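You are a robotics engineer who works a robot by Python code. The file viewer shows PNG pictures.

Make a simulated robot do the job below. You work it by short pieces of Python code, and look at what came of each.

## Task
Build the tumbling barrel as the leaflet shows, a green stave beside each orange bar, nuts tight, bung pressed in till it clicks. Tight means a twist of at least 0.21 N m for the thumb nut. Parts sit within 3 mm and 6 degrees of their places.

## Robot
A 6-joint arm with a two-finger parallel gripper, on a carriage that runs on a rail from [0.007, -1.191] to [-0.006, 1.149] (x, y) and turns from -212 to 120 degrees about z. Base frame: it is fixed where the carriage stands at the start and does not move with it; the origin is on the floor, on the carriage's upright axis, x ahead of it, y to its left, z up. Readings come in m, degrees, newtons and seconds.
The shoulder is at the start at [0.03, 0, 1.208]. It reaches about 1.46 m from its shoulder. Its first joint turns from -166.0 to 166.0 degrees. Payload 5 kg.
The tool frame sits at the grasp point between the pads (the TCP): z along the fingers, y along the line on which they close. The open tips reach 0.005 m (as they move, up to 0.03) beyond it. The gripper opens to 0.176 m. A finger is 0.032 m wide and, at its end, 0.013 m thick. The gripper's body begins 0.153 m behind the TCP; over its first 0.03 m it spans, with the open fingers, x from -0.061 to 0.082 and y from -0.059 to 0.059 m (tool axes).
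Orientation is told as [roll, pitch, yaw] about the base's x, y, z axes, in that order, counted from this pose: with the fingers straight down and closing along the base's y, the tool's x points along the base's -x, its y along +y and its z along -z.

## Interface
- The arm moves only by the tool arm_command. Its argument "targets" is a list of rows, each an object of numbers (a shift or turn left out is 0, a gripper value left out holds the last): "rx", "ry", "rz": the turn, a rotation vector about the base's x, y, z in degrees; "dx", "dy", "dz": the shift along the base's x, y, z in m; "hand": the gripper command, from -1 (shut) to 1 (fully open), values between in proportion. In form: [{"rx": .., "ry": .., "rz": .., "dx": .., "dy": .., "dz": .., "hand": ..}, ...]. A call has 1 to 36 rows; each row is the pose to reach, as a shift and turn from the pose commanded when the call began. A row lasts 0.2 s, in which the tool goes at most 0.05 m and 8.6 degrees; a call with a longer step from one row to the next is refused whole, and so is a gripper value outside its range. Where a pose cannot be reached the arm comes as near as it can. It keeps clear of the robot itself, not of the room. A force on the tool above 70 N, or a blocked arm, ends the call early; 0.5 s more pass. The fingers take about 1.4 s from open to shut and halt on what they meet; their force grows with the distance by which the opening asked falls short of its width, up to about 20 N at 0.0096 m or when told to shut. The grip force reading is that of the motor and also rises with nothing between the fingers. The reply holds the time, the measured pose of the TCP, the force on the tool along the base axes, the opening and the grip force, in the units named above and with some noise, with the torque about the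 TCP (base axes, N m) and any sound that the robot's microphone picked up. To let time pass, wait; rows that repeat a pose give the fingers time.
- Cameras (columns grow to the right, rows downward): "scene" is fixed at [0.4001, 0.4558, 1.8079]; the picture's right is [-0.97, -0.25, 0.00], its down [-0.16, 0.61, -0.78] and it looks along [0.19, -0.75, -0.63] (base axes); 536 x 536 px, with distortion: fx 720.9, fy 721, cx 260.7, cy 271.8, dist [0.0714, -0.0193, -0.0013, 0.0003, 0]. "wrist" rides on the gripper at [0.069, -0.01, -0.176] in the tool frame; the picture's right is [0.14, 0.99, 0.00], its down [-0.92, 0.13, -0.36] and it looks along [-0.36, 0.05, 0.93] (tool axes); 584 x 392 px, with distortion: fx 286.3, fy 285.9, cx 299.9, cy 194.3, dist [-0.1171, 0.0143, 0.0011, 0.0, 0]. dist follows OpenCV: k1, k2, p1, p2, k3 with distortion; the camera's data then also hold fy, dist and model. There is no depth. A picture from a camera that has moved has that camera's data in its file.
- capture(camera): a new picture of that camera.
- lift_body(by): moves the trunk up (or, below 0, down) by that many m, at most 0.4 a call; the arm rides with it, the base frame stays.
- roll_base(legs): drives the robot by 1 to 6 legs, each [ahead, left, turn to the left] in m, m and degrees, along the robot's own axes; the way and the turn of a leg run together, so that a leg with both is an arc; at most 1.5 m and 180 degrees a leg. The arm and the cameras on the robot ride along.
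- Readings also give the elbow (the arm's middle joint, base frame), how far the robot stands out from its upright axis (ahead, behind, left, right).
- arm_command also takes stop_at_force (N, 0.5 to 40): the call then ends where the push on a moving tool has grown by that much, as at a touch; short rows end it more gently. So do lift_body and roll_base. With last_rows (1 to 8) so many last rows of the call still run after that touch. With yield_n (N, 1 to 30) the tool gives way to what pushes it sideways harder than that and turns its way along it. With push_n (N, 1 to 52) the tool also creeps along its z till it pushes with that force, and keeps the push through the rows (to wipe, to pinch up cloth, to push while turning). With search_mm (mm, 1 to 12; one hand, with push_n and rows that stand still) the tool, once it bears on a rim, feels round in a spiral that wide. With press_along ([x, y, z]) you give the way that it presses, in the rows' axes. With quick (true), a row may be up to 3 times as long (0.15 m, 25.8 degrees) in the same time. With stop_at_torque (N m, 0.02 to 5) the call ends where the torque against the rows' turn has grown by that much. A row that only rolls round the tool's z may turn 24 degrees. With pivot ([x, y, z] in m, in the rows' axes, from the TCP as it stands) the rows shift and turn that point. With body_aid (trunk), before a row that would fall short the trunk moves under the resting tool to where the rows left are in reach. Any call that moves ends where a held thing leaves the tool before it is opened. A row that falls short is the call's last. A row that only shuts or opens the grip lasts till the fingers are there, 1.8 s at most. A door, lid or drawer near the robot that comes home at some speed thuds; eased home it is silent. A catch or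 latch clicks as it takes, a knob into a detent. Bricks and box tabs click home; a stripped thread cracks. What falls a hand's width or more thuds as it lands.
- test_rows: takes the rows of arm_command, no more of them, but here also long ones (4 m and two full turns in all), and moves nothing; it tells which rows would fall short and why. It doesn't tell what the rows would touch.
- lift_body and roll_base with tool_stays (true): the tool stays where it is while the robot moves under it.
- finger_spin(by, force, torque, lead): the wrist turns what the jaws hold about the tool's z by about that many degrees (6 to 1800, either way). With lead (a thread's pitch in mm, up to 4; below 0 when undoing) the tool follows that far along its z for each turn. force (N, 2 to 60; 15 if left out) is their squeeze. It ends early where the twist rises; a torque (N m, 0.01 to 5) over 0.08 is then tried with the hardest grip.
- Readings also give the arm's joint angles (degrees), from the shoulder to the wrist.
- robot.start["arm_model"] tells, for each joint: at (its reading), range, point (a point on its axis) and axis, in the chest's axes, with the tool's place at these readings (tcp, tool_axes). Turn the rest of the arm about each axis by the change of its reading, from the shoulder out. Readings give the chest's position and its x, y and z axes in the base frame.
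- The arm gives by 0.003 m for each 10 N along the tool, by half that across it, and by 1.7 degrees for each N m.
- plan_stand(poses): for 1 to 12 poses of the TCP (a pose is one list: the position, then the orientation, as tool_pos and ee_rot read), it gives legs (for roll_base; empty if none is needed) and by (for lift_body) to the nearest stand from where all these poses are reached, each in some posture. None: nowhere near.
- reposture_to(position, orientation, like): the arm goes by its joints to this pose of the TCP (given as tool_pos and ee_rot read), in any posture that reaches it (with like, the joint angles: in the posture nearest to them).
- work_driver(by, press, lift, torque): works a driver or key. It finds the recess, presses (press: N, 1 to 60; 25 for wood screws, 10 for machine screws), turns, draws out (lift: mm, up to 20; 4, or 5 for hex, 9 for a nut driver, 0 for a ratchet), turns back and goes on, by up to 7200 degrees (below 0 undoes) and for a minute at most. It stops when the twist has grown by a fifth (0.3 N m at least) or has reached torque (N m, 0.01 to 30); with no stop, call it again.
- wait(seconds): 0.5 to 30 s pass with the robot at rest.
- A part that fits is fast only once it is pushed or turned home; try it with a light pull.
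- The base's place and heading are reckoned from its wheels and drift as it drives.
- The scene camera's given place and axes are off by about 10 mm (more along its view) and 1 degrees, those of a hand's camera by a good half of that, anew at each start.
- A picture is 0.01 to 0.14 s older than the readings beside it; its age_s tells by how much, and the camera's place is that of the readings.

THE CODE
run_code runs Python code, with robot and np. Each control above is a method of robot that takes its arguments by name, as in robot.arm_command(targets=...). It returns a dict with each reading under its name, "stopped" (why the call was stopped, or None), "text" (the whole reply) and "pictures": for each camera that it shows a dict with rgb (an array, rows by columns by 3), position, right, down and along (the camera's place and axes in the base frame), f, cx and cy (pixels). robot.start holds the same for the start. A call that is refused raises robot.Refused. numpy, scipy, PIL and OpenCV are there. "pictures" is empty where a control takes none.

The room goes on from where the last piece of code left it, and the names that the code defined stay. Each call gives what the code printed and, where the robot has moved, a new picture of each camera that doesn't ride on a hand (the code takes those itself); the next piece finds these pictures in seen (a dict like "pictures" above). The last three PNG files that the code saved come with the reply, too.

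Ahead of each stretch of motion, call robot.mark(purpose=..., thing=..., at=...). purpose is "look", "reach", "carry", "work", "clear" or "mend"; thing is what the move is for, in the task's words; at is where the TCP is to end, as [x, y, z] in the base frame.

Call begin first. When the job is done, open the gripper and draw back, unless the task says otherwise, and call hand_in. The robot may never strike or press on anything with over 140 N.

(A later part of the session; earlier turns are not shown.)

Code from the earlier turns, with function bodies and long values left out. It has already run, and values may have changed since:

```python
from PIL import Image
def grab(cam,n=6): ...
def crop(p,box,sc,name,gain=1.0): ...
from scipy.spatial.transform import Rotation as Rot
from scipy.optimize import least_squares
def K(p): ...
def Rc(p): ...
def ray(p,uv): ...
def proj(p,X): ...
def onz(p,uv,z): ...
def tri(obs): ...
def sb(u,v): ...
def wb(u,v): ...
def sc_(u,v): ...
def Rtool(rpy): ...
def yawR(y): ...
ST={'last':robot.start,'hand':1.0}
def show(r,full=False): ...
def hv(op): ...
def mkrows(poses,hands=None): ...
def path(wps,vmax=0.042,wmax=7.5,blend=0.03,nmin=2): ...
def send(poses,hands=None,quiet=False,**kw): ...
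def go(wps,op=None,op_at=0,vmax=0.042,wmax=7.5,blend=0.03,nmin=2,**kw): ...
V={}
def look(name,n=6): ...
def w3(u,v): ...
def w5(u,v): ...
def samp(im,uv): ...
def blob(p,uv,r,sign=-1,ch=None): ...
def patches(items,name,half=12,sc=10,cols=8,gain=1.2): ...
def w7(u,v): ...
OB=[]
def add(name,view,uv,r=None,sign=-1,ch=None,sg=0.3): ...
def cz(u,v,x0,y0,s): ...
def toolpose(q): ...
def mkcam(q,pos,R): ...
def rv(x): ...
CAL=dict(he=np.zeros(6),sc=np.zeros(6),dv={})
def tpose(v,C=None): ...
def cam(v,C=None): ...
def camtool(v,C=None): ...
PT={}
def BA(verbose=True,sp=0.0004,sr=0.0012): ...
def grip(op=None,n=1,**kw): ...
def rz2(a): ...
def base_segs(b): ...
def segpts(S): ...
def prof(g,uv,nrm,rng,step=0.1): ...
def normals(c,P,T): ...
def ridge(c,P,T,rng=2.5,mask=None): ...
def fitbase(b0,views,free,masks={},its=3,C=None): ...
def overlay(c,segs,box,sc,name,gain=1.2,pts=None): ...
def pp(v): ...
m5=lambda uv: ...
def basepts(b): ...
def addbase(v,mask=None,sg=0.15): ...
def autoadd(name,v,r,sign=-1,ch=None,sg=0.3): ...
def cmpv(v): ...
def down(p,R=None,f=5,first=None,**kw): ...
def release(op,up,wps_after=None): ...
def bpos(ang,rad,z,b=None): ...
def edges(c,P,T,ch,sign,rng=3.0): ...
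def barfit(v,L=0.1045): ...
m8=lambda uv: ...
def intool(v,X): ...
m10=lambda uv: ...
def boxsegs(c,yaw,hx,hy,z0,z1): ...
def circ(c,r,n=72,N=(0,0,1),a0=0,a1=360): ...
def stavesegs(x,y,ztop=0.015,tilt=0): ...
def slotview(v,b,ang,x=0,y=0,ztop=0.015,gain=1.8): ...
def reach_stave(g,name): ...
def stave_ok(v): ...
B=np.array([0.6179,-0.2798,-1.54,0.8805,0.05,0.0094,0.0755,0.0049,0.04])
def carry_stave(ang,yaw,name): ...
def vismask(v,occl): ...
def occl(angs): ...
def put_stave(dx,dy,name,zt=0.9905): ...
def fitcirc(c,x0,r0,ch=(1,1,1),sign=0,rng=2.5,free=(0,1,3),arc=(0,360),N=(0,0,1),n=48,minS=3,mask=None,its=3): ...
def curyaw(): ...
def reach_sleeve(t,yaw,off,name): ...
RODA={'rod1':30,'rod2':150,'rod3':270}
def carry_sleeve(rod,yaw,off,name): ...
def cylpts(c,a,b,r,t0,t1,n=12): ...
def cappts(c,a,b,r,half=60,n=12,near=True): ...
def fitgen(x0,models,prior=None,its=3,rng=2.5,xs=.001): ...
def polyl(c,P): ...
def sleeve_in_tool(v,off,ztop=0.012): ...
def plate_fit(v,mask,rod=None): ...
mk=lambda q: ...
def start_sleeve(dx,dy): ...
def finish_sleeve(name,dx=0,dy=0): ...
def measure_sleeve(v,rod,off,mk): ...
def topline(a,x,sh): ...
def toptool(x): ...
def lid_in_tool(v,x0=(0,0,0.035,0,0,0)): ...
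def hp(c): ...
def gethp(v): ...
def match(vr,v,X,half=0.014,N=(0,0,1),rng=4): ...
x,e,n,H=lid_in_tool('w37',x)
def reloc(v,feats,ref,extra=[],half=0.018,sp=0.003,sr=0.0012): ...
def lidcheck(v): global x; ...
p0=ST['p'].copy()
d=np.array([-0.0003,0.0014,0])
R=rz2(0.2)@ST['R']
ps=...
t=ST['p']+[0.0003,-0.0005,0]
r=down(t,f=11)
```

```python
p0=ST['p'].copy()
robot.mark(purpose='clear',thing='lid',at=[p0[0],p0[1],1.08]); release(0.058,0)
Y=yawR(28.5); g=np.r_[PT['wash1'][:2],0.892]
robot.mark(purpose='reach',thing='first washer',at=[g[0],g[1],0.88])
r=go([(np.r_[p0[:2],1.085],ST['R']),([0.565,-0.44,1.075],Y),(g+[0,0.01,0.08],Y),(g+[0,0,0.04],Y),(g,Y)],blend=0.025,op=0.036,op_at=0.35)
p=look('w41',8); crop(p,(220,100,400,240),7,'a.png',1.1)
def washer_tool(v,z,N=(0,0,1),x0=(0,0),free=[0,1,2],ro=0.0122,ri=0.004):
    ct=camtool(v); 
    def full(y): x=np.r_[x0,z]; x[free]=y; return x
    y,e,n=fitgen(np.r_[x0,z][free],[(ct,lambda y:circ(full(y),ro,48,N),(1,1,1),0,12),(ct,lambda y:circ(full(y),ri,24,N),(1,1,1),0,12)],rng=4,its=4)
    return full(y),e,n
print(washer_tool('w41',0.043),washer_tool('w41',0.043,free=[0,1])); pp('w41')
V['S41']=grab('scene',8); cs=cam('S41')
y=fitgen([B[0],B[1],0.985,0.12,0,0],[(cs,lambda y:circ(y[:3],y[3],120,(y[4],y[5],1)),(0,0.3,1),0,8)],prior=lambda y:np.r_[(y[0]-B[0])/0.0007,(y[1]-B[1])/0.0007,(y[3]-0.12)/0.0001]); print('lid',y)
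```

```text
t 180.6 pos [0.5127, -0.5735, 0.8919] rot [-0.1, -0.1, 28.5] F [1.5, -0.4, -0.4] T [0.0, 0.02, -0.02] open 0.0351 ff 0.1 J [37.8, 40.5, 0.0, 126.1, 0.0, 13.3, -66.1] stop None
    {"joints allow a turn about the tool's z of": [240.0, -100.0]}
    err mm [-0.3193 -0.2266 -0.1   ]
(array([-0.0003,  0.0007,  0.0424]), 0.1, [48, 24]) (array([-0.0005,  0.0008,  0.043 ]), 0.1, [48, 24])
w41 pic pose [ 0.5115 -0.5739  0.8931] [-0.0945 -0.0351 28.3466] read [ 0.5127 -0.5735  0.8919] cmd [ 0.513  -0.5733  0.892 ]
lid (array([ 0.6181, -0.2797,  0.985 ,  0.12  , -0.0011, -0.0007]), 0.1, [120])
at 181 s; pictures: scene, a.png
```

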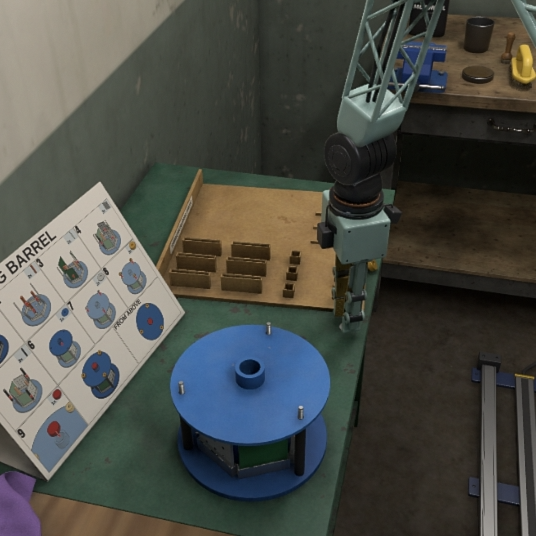

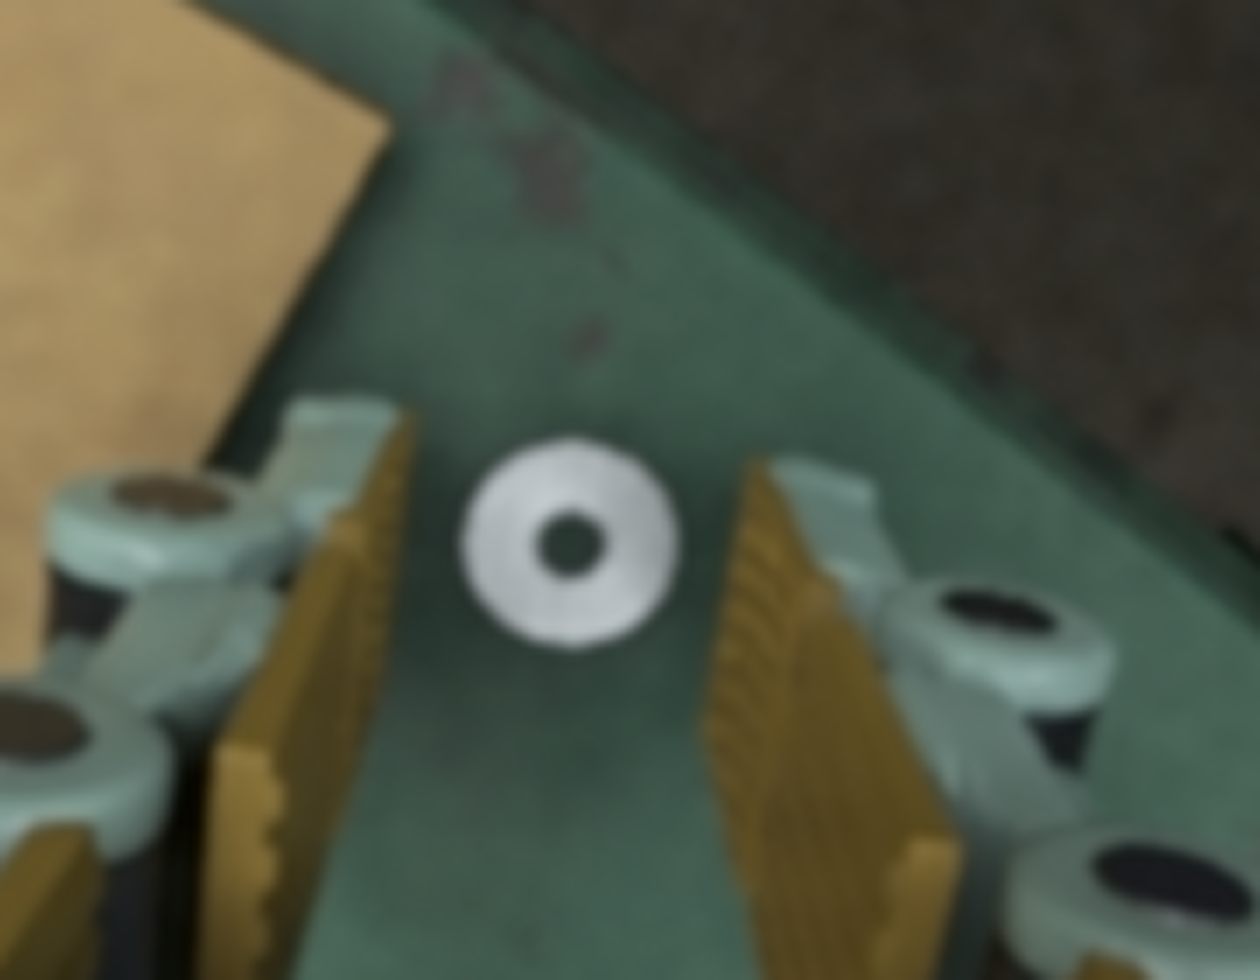

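```python
def touch(zt,dxy=(0,0),f=2.5,step=0.0025):
    p0=ST['p'].copy(); R=ST['R']; d=R@np.array([dxy[0],dxy[1],0]); d[2]=0; n=int(np.ceil((p0[2]-zt)/step))
    r=send([(p0+d*min(1,(i+1)/2)+[0,0,-(p0[2]-zt)*(i+1)/n],R) for i in range(n)],stop_at_force=f)
    if r['stopped']: ST['p'][:2]=(p0+d)[:2]
    return r
r=touch(0.873,(-0.0003,0.0007))
p=look('w42',6); print(washer_tool('w42',0.031)); crop(p,(220,100,400,240),7,'a.png',1.1)
```

```text
t 182.6 pos [0.5125, -0.5737, 0.8789] rot [-0.1, -0.1, 28.5] F [-0.8, -0.3, -0.4] T [0.03, -0.01, 0.01] open 0.0351 ff 0.0 J [37.8, 41.7, 0.0, 126.3, -0.1, 12.0, -66.0] stop stopped in row 7: the force on the tool changed by as much as was asked; the commanded pose now lies on the row's line, as far along as the tool got
    {"joints allow a turn about the tool's z of": [240.0, -100.0], 'stopped in row 7': "the force on the tool changed by as much as was asked; the commanded pose now lies on the row's line, as far along as the tool got"}
    err mm [0. 0. 0.]
(array([-0.0007, -0.0006,  0.0295]), 0.1, [48, 24])
at 183 s; pictures: scene, a.png
```

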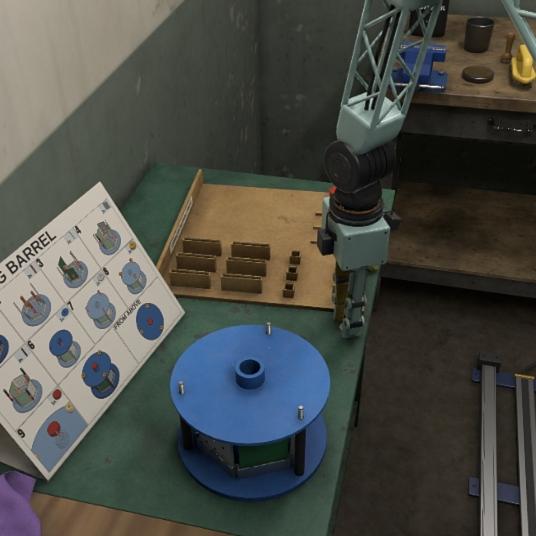

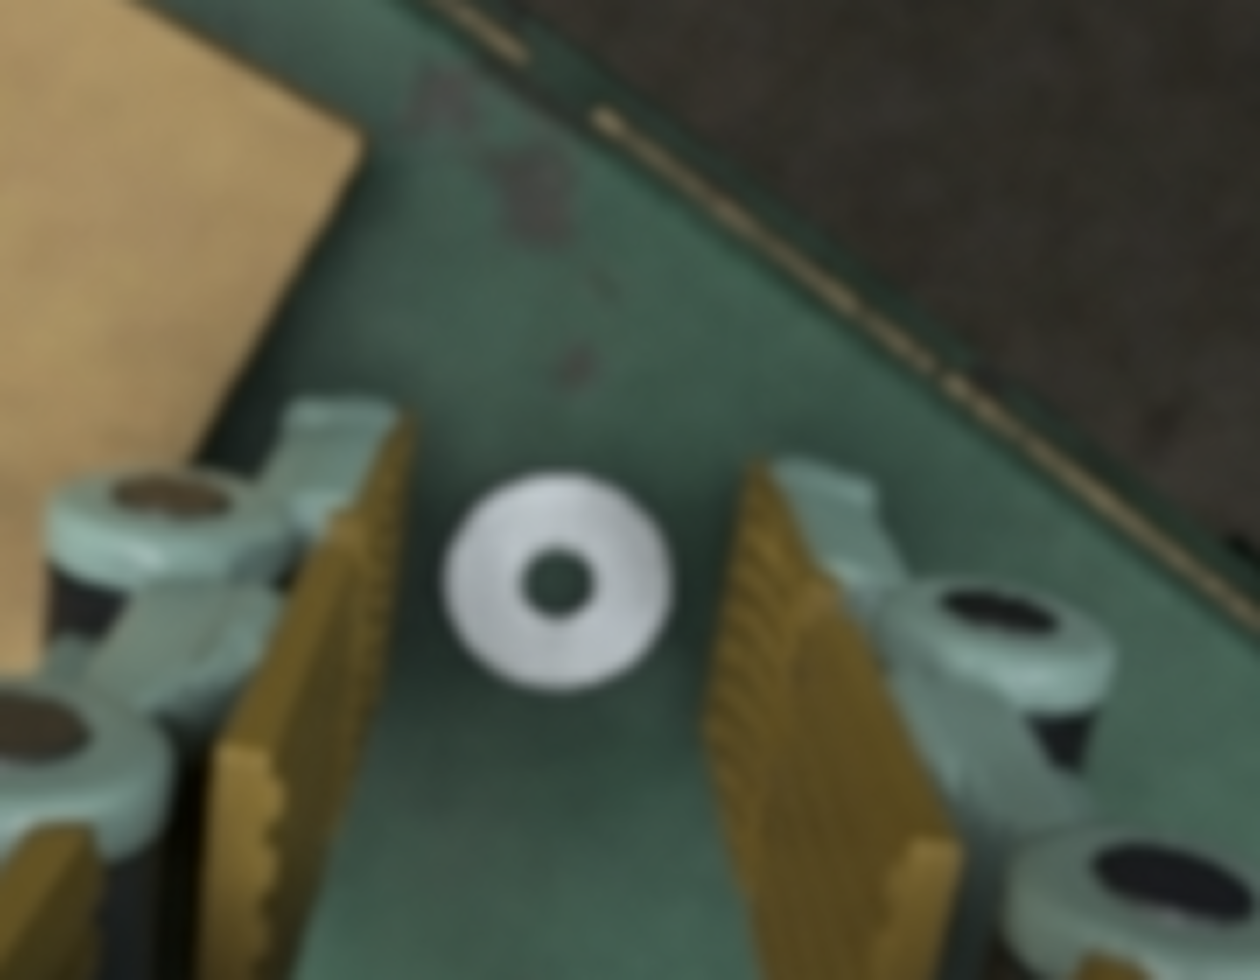

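```python
def pinch(dz=-0.0004):
    return send([(ST['p']+[0,0,dz],ST['R']),(ST['p']+[0,0,dz],ST['R'])],[None,-1.0])
def carry_small(rod,name,zt,Y=None,off=(0,0,0),zend=None):
    Y=ST['R'] if Y is None else Y; p0=ST['p'].copy(); R=ST['R']; t=np.r_[PT[rod][:2],zt]-Y@np.array(off,float)
    robot.mark(purpose='carry',thing=name,at=(t-[0,0,0.02]).tolist())
    u=t-p0; u[2]=0; L=np.linalg.norm(u); u/=L; rvv=Rot.from_matrix(Y@R.T).as_rotvec(); Ri=lambda a:rv(rvv*a)@R
    a=p0+u*min(0.12,0.35*L); a[2]=max(1.075,t[2]+0.03); b_=t-u*0.02; b_[2]=a[2]+0.005
    return go([(p0+[0,0,0.05],R),(a,Ri(0.45)),(b_,Y),(t+[0,0,0.015],Y),(t,Y)],blend=0.02)
r=pinch(); 
p=look('w43',4); print(washer_tool('w43',0.03)); crop(p,(220,100,400,240),5,'e.png',1.1)
assert 0.020<r['opening']<0.027
r=carry_small('rod3','first washer',1.009,off=(-0.0007,0,0.0315))
p=look('w44',10); print(washer_tool('w44',0.03)); crop(p,(220,100,400,240),7,'a.png',1.1)
```

```text
t 183.5 pos [0.5124, -0.5737, 0.8784] rot [0.0, -0.1, 28.5] F [0.0, 0.9, 0.5] T [-0.05, -0.02, 0.01] open 0.0001 ff 15.5 J [37.8, 41.7, 0.0, 126.3, 0.0, 12.0, -66.1] stop None
    {"joints allow a turn about the tool's z of": [240.0, -100.0]}
    err mm [-0.5489 -1.1849 -0.1   ]
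(array([ 0.0086, -0.001 ,  0.0122]), 0.67, [23, 10])
Traceback (most recent call last):
  File "code62", line 12, in <module>
    assert 0.020<r['opening']<0.027
           ^^^^^^^^^^^^^^^^^^^^^^^^
AssertionError
at 183 s; pictures: scene, e.png
```

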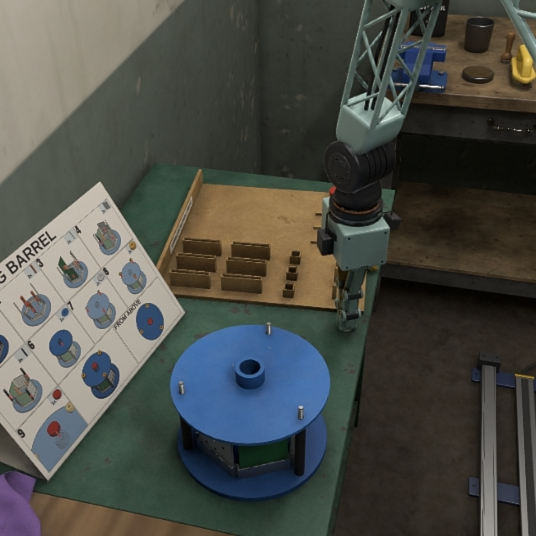

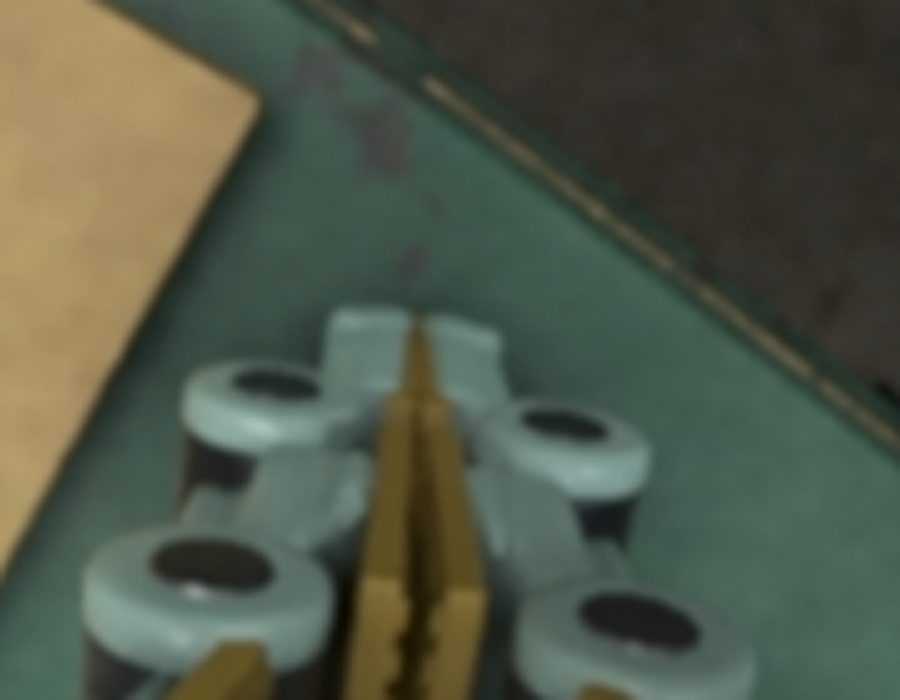

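```python
robot.mark(purpose='mend',thing='first washer',at=ST['p'].tolist())
r=grip(0.030)
p=look('w45',6); print(washer_tool('w45',0.03)); crop(p,(220,100,400,240),7,'a.png',1.1)
# height of the finger's end against the opening, from its front edge in the hand pictures
def tipz(v):
    ct=camtool(v); op=V[v]['op']
    f=lambda x:(np.array([[0.016,-op/2-y,x[0]] for y in np.linspace(0.005,0.010,6)]),np.tile([0,1.,0],(6,1)))
    return fitgen([0.03],[(ct,f,(1,1,1),0,5)],rng=5)[0][0]
for v in ('w35','w2','w36','w42','w3','w45','w11','w13','w31','w32','w24','w5','w12','w43'): print(v,V[v]['op'],round(tipz(v)*1e3,2))
```

```text
t 184.2 pos [0.5126, -0.5745, 0.88] rot [0.0, -0.1, 28.5] F [1.7, -1.2, 2.9] T [0.04, 0.06, -0.01] open 0.0297 ff 0.0 J [37.8, 41.6, 0.0, 126.2, 0.0, 12.1, -66.1] stop None
    {'mean force': [0.17, -0.64, 2.01], "joints allow a turn about the tool's z of": [240.0, -100.0]}
    err mm [-0.3489 -1.9849  1.5   ]
(array([-0.001 ,  0.0031,  0.0311]), 0.12, [40, 24])
w35 0.0603 29.63
w2 0.0453 32.51
w36 0.0438 31.64
w42 0.0351 31.38
w3 0.032 32.73
w45 0.0297 32.0
w11 0.0279 33.84
w13 0.0257 33.86
w31 0.0214 32.26
w32 0.016 31.47
w24 0.0162 30.49
w5 0.0142 31.74
w12 0.005 28.33
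w43 0.0001 26.55
at 184 s; pictures: scene, a.png
```

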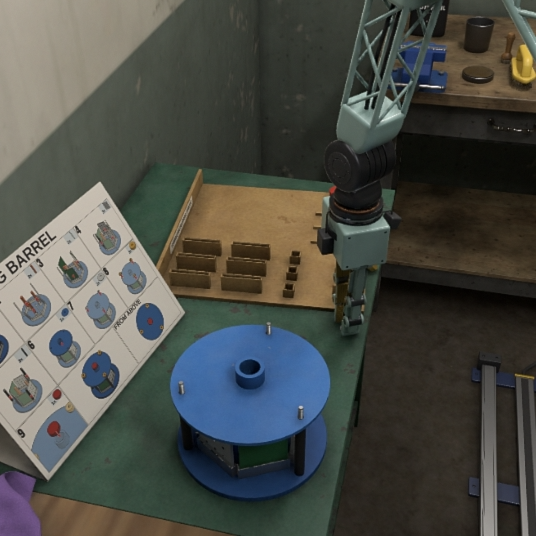

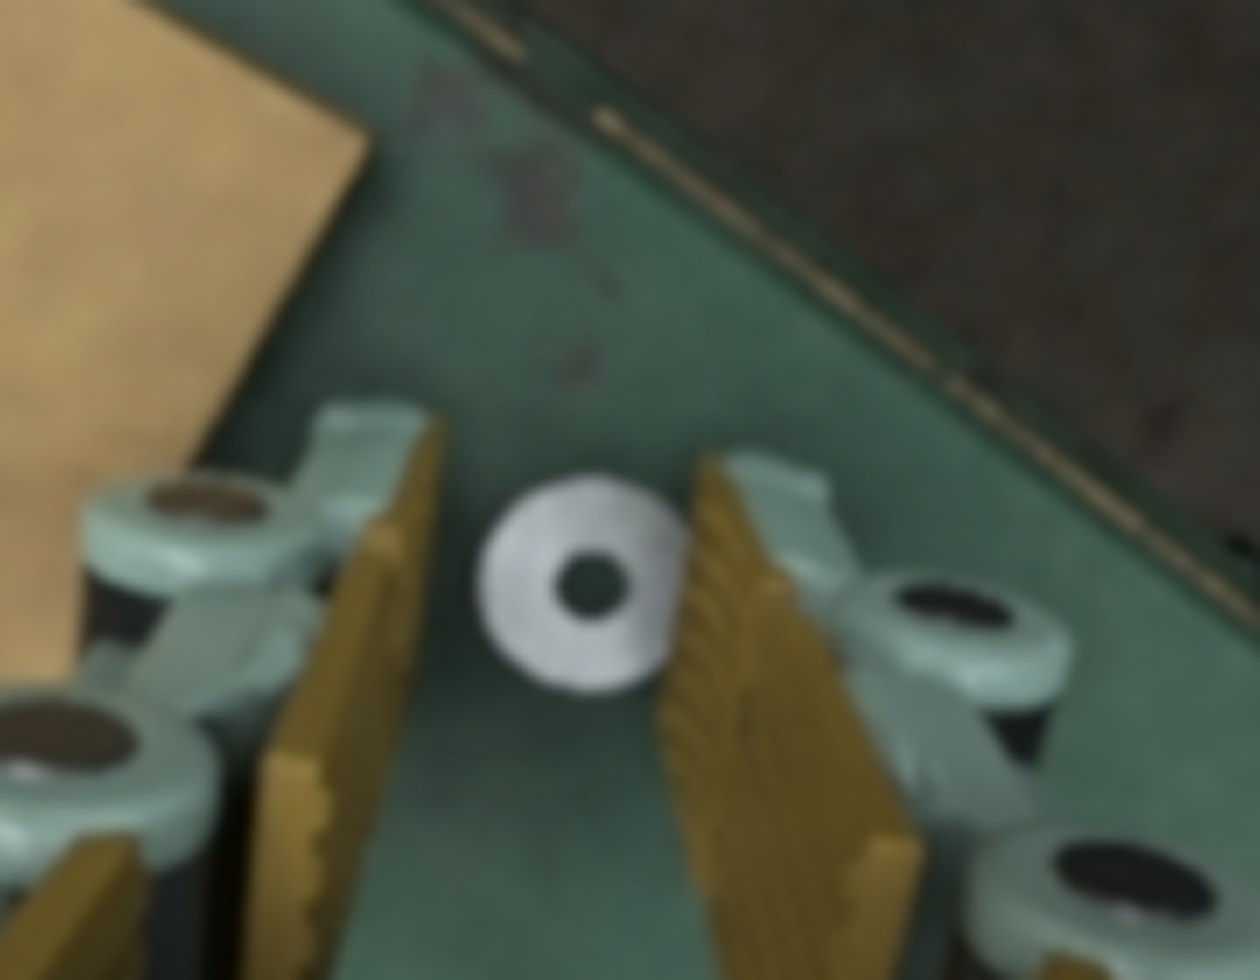

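```python
p0=ST['p'].copy(); R=ST['R']; d=R@np.array([-0.0007,0.0024,0])
r=send([(p0+[0,0,0.003],R),(p0+d+[0,0,0.0035],R),(p0+d+[0,0,0.003],R)])
p=look('w46',6); print(washer_tool('w46',0.033)); crop(p,(220,100,400,240),5,'a.png',1.1)
```

```text
t 185.0 pos [0.5127, -0.571, 0.883] rot [-0.1, -0.1, 28.5] F [-0.8, 0.3, -0.2] T [-0.02, 0.02, 0.02] open 0.0297 ff 0.0 J [37.6, 41.3, 0.0, 126.6, -0.2, 12.0, -65.8] stop None
    {"joints allow a turn about the tool's z of": [240.0, -110.0]}
    err mm [ 0.2811 -0.9281  1.5   ]
(array([0.0001, 0.0015, 0.0326]), 0.1, [48, 24])
at 185 s; pictures: scene, a.png
```

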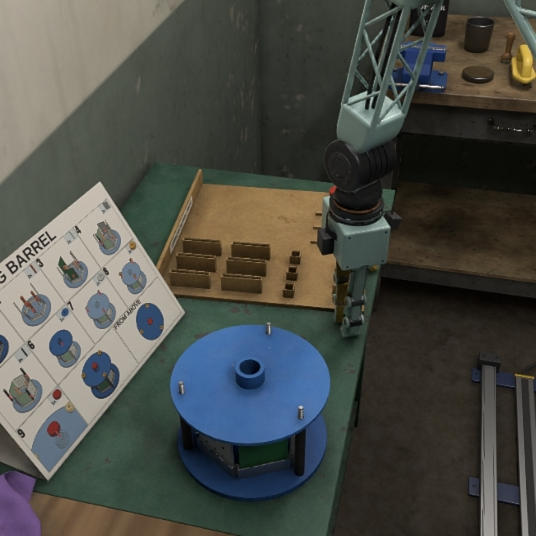

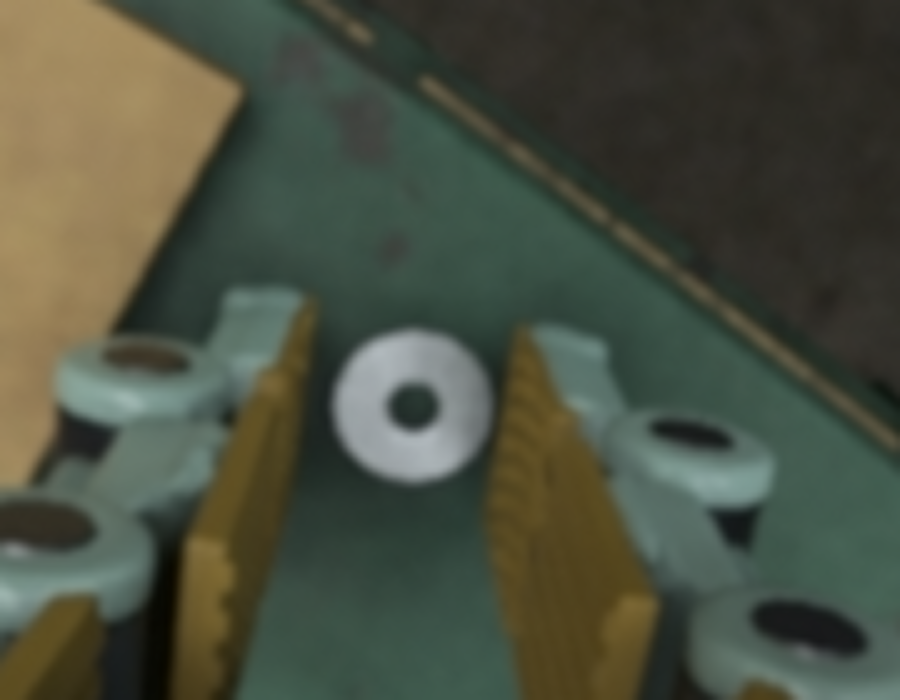

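```python
p0=ST['p'].copy(); R=ST['R']; d=R@np.array([0,0.001,0]); q=p0+d+[0,0,-0.003]
r=send([(p0+d,R)]+[(q,R)]*4+[(q,R)],[None]*5+[hv(0.020)],push_n=8); print(r['text'])
p=look('w47',6); print(washer_tool('w47',0.03)); crop(p,(220,100,400,240),5,'a.png',1.1)
```

```text
t 186.6 pos [0.5111, -0.5704, 0.8803] rot [-0.2, -0.1, 28.5] F [0.7, 0.0, 9.1] T [-0.12, -0.07, 0.01] open 0.0224 ff 4.7 J [37.5, 41.6, 0.0, 126.7, -0.5, 11.5, -65.3] stop None
    {'mean force': [-0.44, 0.01, 10.76], "joints allow a turn about the tool's z of": [240.0, -110.0]}
    err mm [0. 0. 0.]
t: 186.6
tool_pos: [0.5111, -0.5704, 0.8803]
ee_rot: [-0.2, -0.1, 28.5]
force: [0.7, 0.0, 9.1]
mean force: [-0.44, 0.01, 10.76]
wrist_torque: [-0.12, -0.07, 0.01]
opening: 0.0224
finger_force: 4.7
joint angles: [37.5, 41.6, 0.0, 126.7, -0.5, 11.5, -65.3]
elbow: [0.4008, -0.4866, 1.6633]
joints allow a turn about the tool's z of: [240.0, -110.0]
trunk travel left (down, up): [-0.175, 0.175]
robot x, y, heading: [0.0009, -0.2022, 0.0]
stands out: [0.577, 0.247, 1.583, 1.218]
chest position: [0.0004, -0.2017, 1.2087]
chest axes: [[1.0, 0.0021, 0.0002], [-0.0021, 1.0, -0.0001], [-0.0002, 0.0001, 1.0]]
(array([-0.0004, -0.0006,  0.0313]), 0.2, [48, 24])
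at 187 s; pictures: scene, a.png
```

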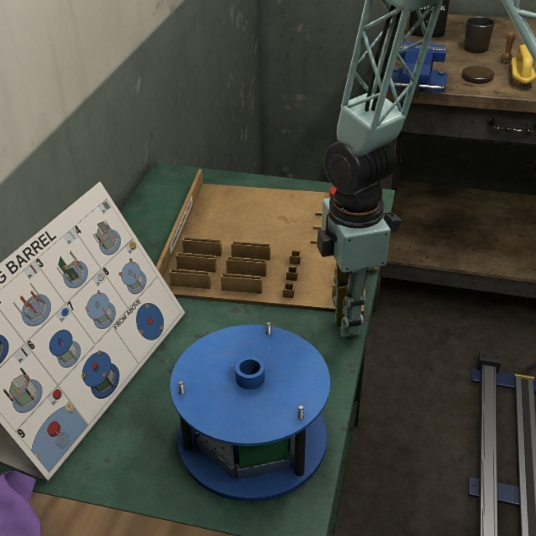

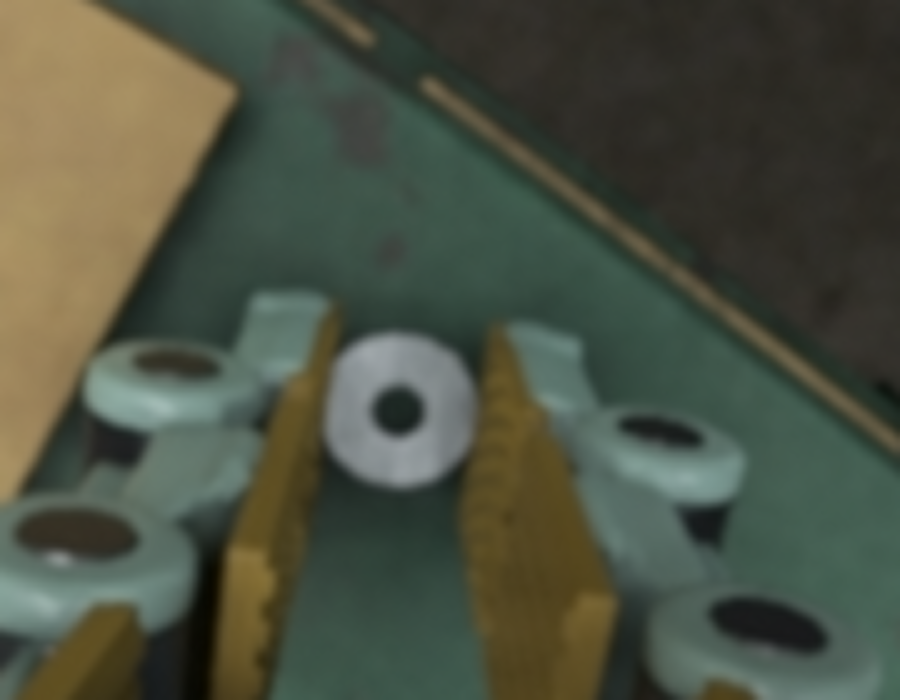

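```python
crop(V['w47'],(0,0,584,392),3,'a.png',1.3)
for v in ('w41','w42','w43','w45','w46','w47'): pp(v)
ims=[]
for v in ('w42','w45','w46','w47'):
    crop(V[v],(265,150,340,205),10,'d.png',1.5); ims.append(np.array(Image.open('d.png')))
Image.fromarray(np.vstack([np.hstack(ims[:2]),np.hstack(ims[2:])])).save('d.png')
```

```text
w41 pic pose [ 0.5115 -0.5739  0.8931] [-0.0945 -0.0351 28.3466] read [ 0.5127 -0.5735  0.8919] cmd [ 0.513  -0.5733  0.892 ]
w42 pic pose [ 0.5108 -0.5728  0.8797] [-0.0369  0.0532 28.4596] read [ 0.5125 -0.5737  0.8789] cmd [ 0.5129 -0.5725  0.8789]
w43 pic pose [ 0.5107 -0.5728  0.8792] [ 0.0092  0.0661 28.4564] read [ 0.5124 -0.5737  0.8784] cmd [ 0.5129 -0.5725  0.8785]
w45 pic pose [ 0.5105 -0.5742  0.8805] [-0.0821  0.0449 28.3785] read [ 0.5126 -0.5745  0.88  ] cmd [ 0.5129 -0.5725  0.8785]
w46 pic pose [ 0.51   -0.5694  0.8827] [-0.0801 -0.0044 28.4507] read [ 0.5127 -0.571   0.883 ] cmd [ 0.5124 -0.5701  0.8815]
w47 pic pose [ 0.5112 -0.5708  0.8803] [-0.2758  0.0043 28.2804] read [ 0.5111 -0.5704  0.8803] cmd [ 0.5111 -0.5704  0.8803]
at 187 s; pictures: a.png, d.png
```

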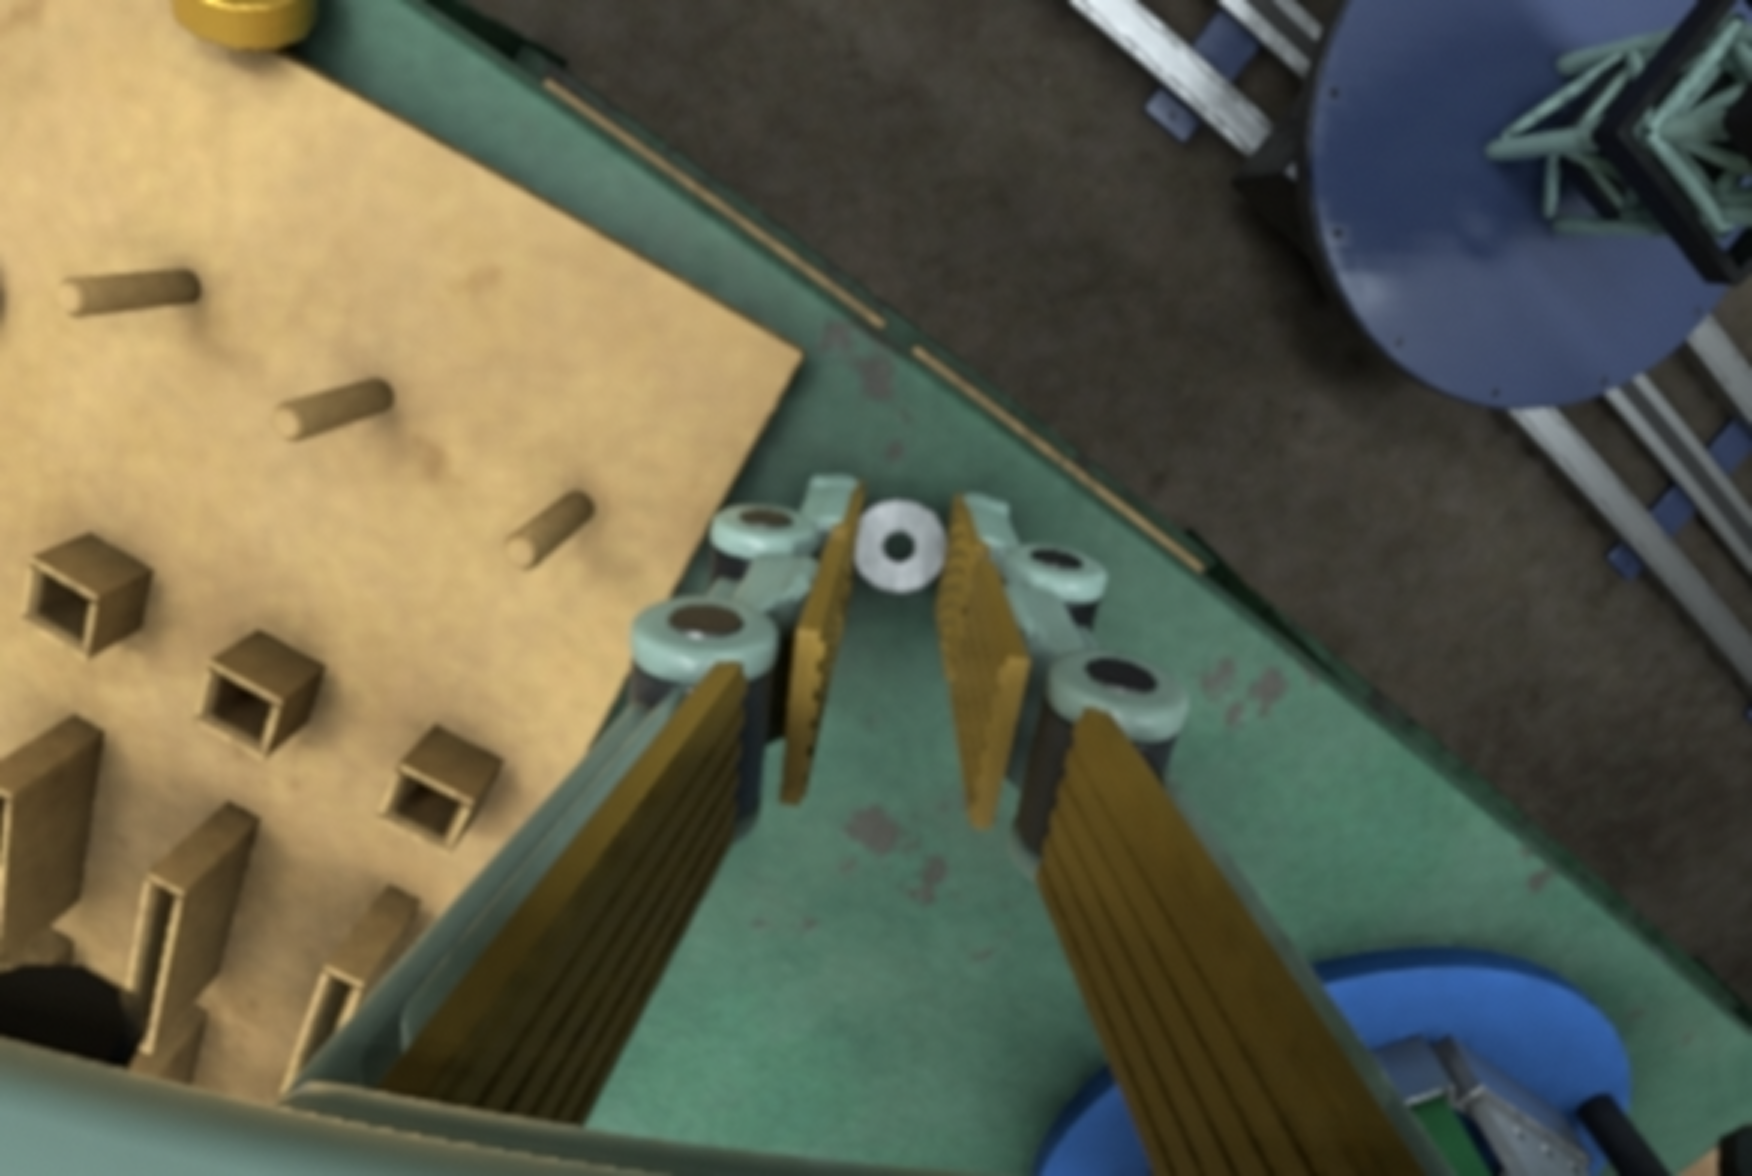

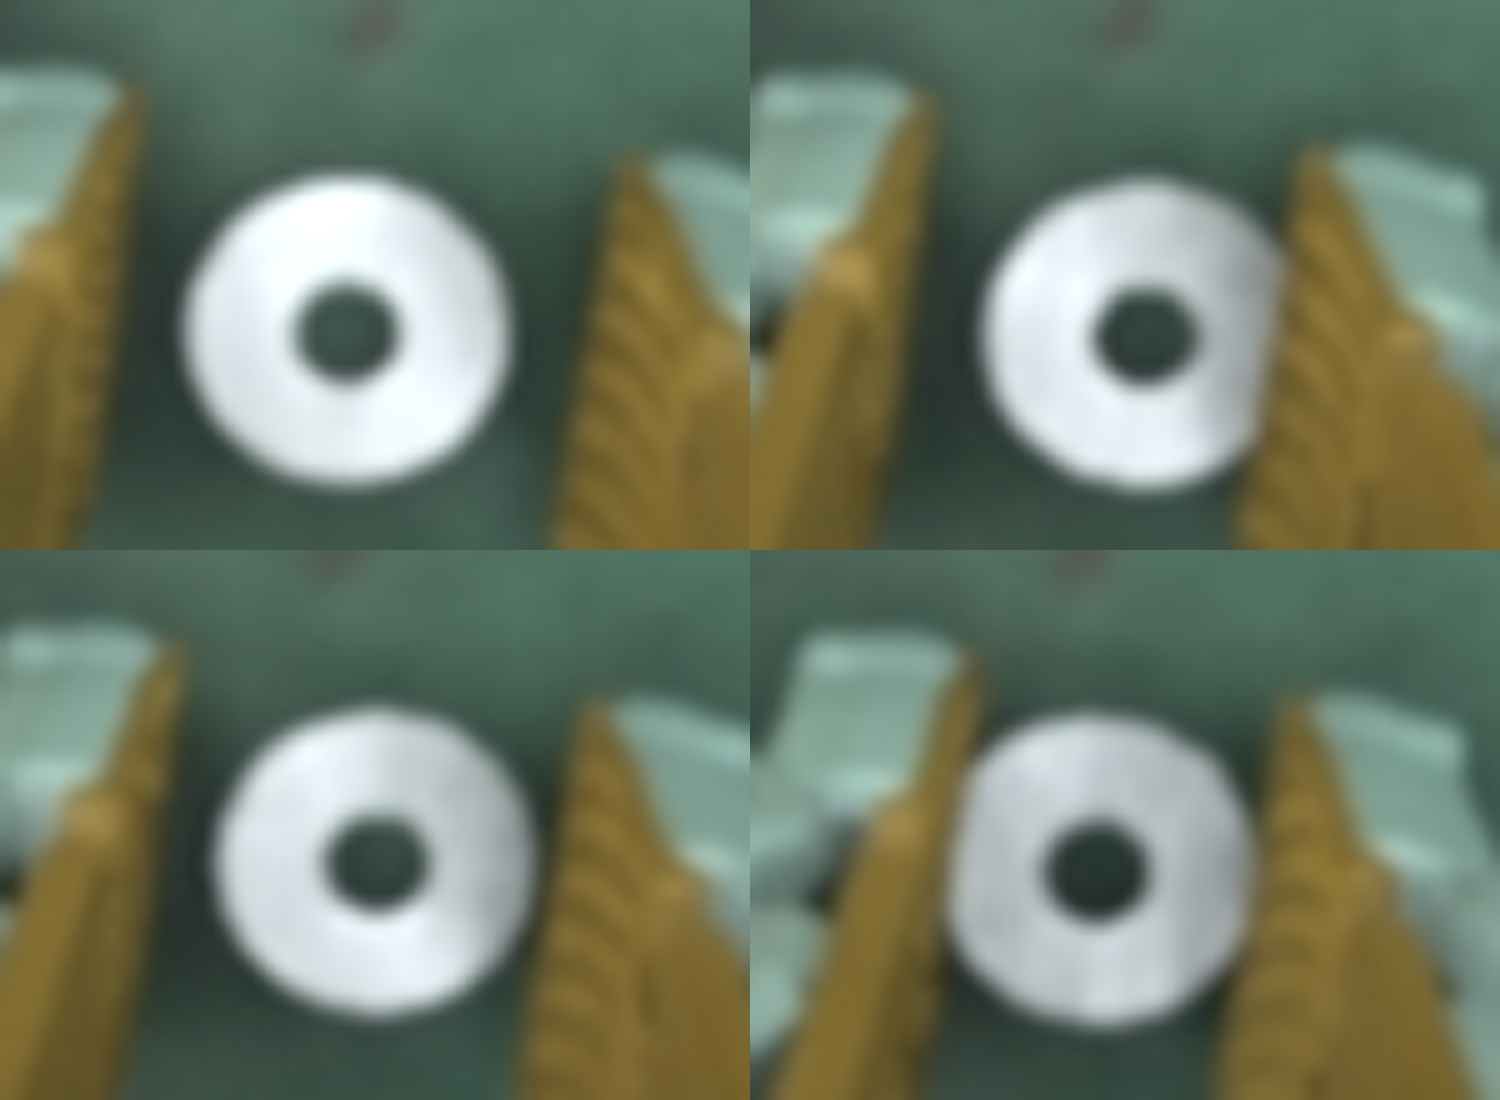

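```python
c=cam('w47'); FT={}
for k,(u,v_,z) in dict(f1=(72,297,.897),f2=(288,423,.897),f3=(520,552,.897),f4=(62,607,.877),f5=(238,710,.877),f6=(425,808,.877),f7=(800,355,.857),f8=(875,375,.847),f9=(1245,690,.847),f10=(1540,880,.847),f11=(180,290,.857),f12=(160,885,.877)).items(): FT[k]=onz(c,[w3(u,v_)],z)[0]
PT.update(FT)
for v in ('w41','w42','w43','w45','w46'):
    reloc(v,list(FT),'w47',half=0.01,sr=0.002); print(v,V[v]['op'],(tpose(v)[0]-tpose('w47')[0])*1e3)
for v in ('w41','w42','w45','w46','w47'):
    tp,tR=tpose(v); y=fitcirc(cam(v),[tp[0],tp[1]+(0.003 if v=='w45' else 0),0.849],0.004,free=(0,1),rng=4); print(v,y)
```

```text
reloc w41 12 [ 1.272  -1.1981 -0.0708] [ 0.0147 -0.2259 -0.1092] res [ 0.18  0.14  0.13  0.11  0.31 -0.01  0.06 -0.13  0.11 -0.11  0.05 -0.15 -0.25 -0.16 -0.05 -0.   -0.2   0.28  0.24 -0.05 -0.24 -0.1  -1.04  0.26]
w41 0.0351 [ 1.5667 -4.2866 12.7075]
reloc w42 12 [ 1.2531 -1.2687  0.5069] [-0.0847 -0.0695 -0.2679] res [-0.01  0.13 -0.16  0.24  0.28 -0.21 -0.09 -0.05  0.03  0.02  0.09 -0.01 -0.35 -0.34  1.66  1.02 -0.43 -0.01  0.19 -0.08  0.06 -0.07 -0.39 -0.19]
w42 0.0351 [ 0.8437 -3.2212 -0.1103]
reloc w43 12 [ 1.3879 -1.404   0.5173] [-0.0646 -0.0561 -0.2306] res [ 0.06  0.13 -0.09  0.26  0.15 -0.07 -0.05 -0.08 -0.07 -0.08  0.04 -0.02 -0.29 -0.27  1.19  0.84 -0.17 -0.26  0.11  0.    0.03 -0.03 -0.4  -0.14]
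w43 0.0001 [ 0.8785 -3.3541 -0.607 ]
reloc w45 12 [ 1.49   -0.0801  0.7192] [-0.0582 -0.036  -0.1615] res [ 0.05  0.12 -0.12  0.2   0.21 -0.11 -0.01 -0.06 -0.07  0.02  0.06  0.02 -0.39 -0.18  1.29  0.86 -0.16 -0.21  0.15 -0.05  0.01 -0.03 -0.46 -0.31]
w45 0.0297 [ 0.8277 -3.4208  0.9039]
reloc w46 12 [ 1.2832 -1.8483  0.5408] [-0.0545 -0.0643 -0.1796] res [-0.1   0.07  0.12 -0.03 -0.04  0.01  0.02 -0.08  0.06  0.08  0.05 -0.01 -0.07 -0.1   0.19  0.07 -0.11  0.13  0.01 -0.11  0.05  0.01 -0.28 -0.06]
w46 0.0297 [ 0.0986 -0.4415  2.8849]
w41 (array([ 0.5133, -0.574 ,  0.849 ,  0.004 ]), 0.2, 48)
w42 (array([ 0.5134, -0.574 ,  0.849 ,  0.004 ]), 0.11, 48)
w45 (array([ 0.5117, -0.5709,  0.849 ,  0.004 ]), 0.19, 48)
w46 (array([ 0.5109, -0.5697,  0.849 ,  0.004 ]), 0.11, 48)
w47 (array([ 0.5119, -0.5714,  0.849 ,  0.004 ]), 0.1, 48)
at 187 s; pictures: none, as the robot has not moved
```

```python
robot.mark(purpose='carry',thing='first washer',at=[0.615,-0.383,1.02])
r=go([(ST['p']+[0,0,0.022],ST['R'])],vmax=0.012)
p=look('w48',6); print(washer_tool('w48',0.031)); crop(p,(220,100,400,240),5,'a.png',1.1)
```

```text
t 187.6 pos [0.5105, -0.5703, 0.883] rot [0.0, -0.1, 28.5] F [-0.6, 0.6, -0.1] T [-0.04, -0.12, -0.02] open 0.0204 ff 0.1 J [37.5, 41.2, 0.0, 126.6, -0.1, 12.3, -65.8] stop stopped in row 3: the held thing left the tool; the commanded pose is now the measured one
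    {"joints allow a turn about the tool's z of": [240.0, -110.0], 'stopped in row 3': 'the held thing left the tool; the commanded pose is now the measured one'}
    err mm [0. 0. 0.]
(array([-0.    , -0.0014,  0.0349]), 0.16, [42, 24])
at 188 s; pictures: scene, a.png
```

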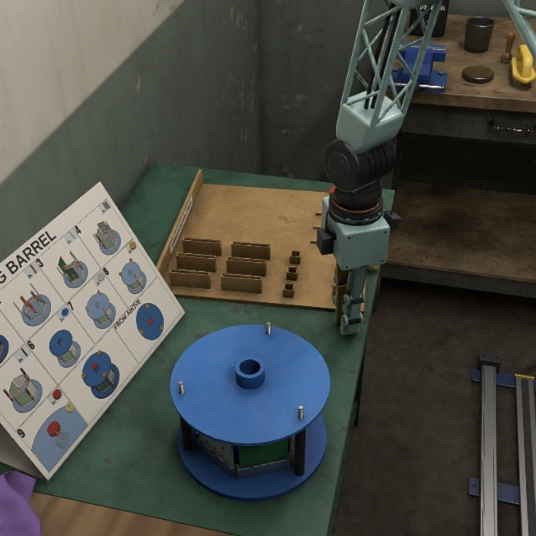

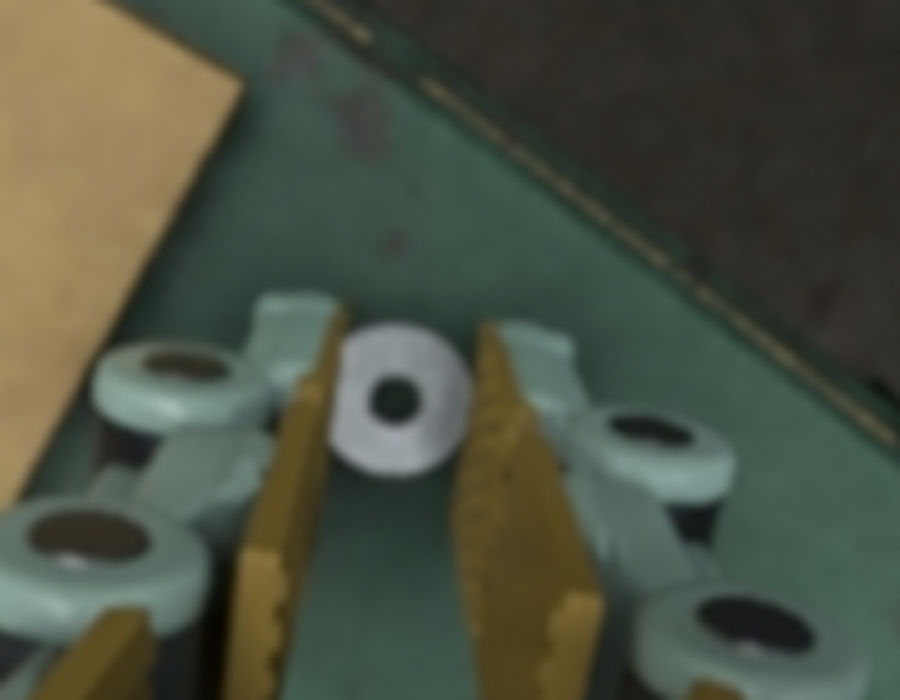

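```python
def knuck(v):
    ct=camtool(v); op=V[v]['op']; out=[]
    for sy in (-1,1):
        best=None
        u0=proj(ct,[0.0205,sy*(op/2+0.0155),0.002-(0.025*((op-0.05)/0.126)**2)])[0]
        # fit the cap's dark disc: y, z free
        y,e,n=fitgen([sy*(op/2+0.0155),onz_x(ct,blob(V[v],u0,6),0.0205)[2]],[(ct,lambda x:circ([0.0205,x[0],x[1]],0.0058,40,N=(1,0,1e-6)),(1,1,1),0,8)],rng=2.5,its=4)
        out+=[y[0]-sy*op/2,y[1]]
    return np.array(out)*1e3
def onz_x(c,uv,x0):
    d=ray(c,[uv])[0]; o=np.array(c['position']); return o+d*(x0-o[0])/d[0]
rows=[]
for v in ('w35','w34','w2','w36','w37','w41','w42','w3','w27','w46','w45','w11','w13','w21','w47','w31','w48','w32','w24','w5','w12','w22','w43'):
    print(v,V[v]['op'],knuck(v).round(2))
ct=camtool('w46'); k=knuck('w46')/1e3
overlay(ct,[circ([0.0205,-0.01485+k[0],k[1]],0.0058,40,N=(1,0,1e-6))[0],circ([0.0205,0.01485+k[2],k[3]],0.0058,40,N=(1,0,1e-6))[0]],(220,140,390,220),8,'a.png')
crop(V['S24'],(240,240,300,280),22,'d.png',1.5)
```

```text
w35 0.0603 [-15.14 -13.75  12.7  -13.13]
w34 0.0603 [-14.88 -23.59  12.91 -14.06]
w2 0.0453 [-12.32  16.47  14.4    9.94]
w36 0.0438 [-15.86 -13.63  13.49 -13.81]
w37 0.0438 [-15.78 -11.34  13.3   -9.3 ]
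w41 0.0351 [-16.44  -3.99  13.87 -11.49]
w42 0.0351 [-16.1   -5.39  14.03 -10.17]
w3 0.032 [-15.47  13.52  15.01   9.38]
w27 0.032 [-16.6  -38.34  17.94  46.12]
w46 0.0297 [-16.88 -10.22  14.11  -0.6 ]
w45 0.0297 [-14.97  13.93  15.5   -2.84]
w11 0.0279 [-14.   -10.08  17.17  39.93]
w13 0.0257 [-16.74  -9.73  14.57  -1.6 ]
w21 0.026 [-19.02  37.59  14.36  -1.49]
w47 0.0224 [-17.12 -13.22  14.4  -14.31]
w31 0.0214 [-15.63  25.23  14.84 -14.56]
w48 0.0204 [-17.1  -13.5   14.04  -2.26]
w32 0.016 [-18.03 -40.43  14.9  -15.  ]
w24 0.0162 [-16.5   12.6   14.67 -15.86]
w5 0.0142 [-17.46   9.42  14.32  -3.66]
w12 0.005 [-14.87   3.75  13.83  16.17]
w22 0.0048 [-17.12 -16.35  15.69 -16.28]
w43 0.0001 [-18.08 -16.81  14.99 -17.02]
at 188 s; pictures: a.png, d.png
```

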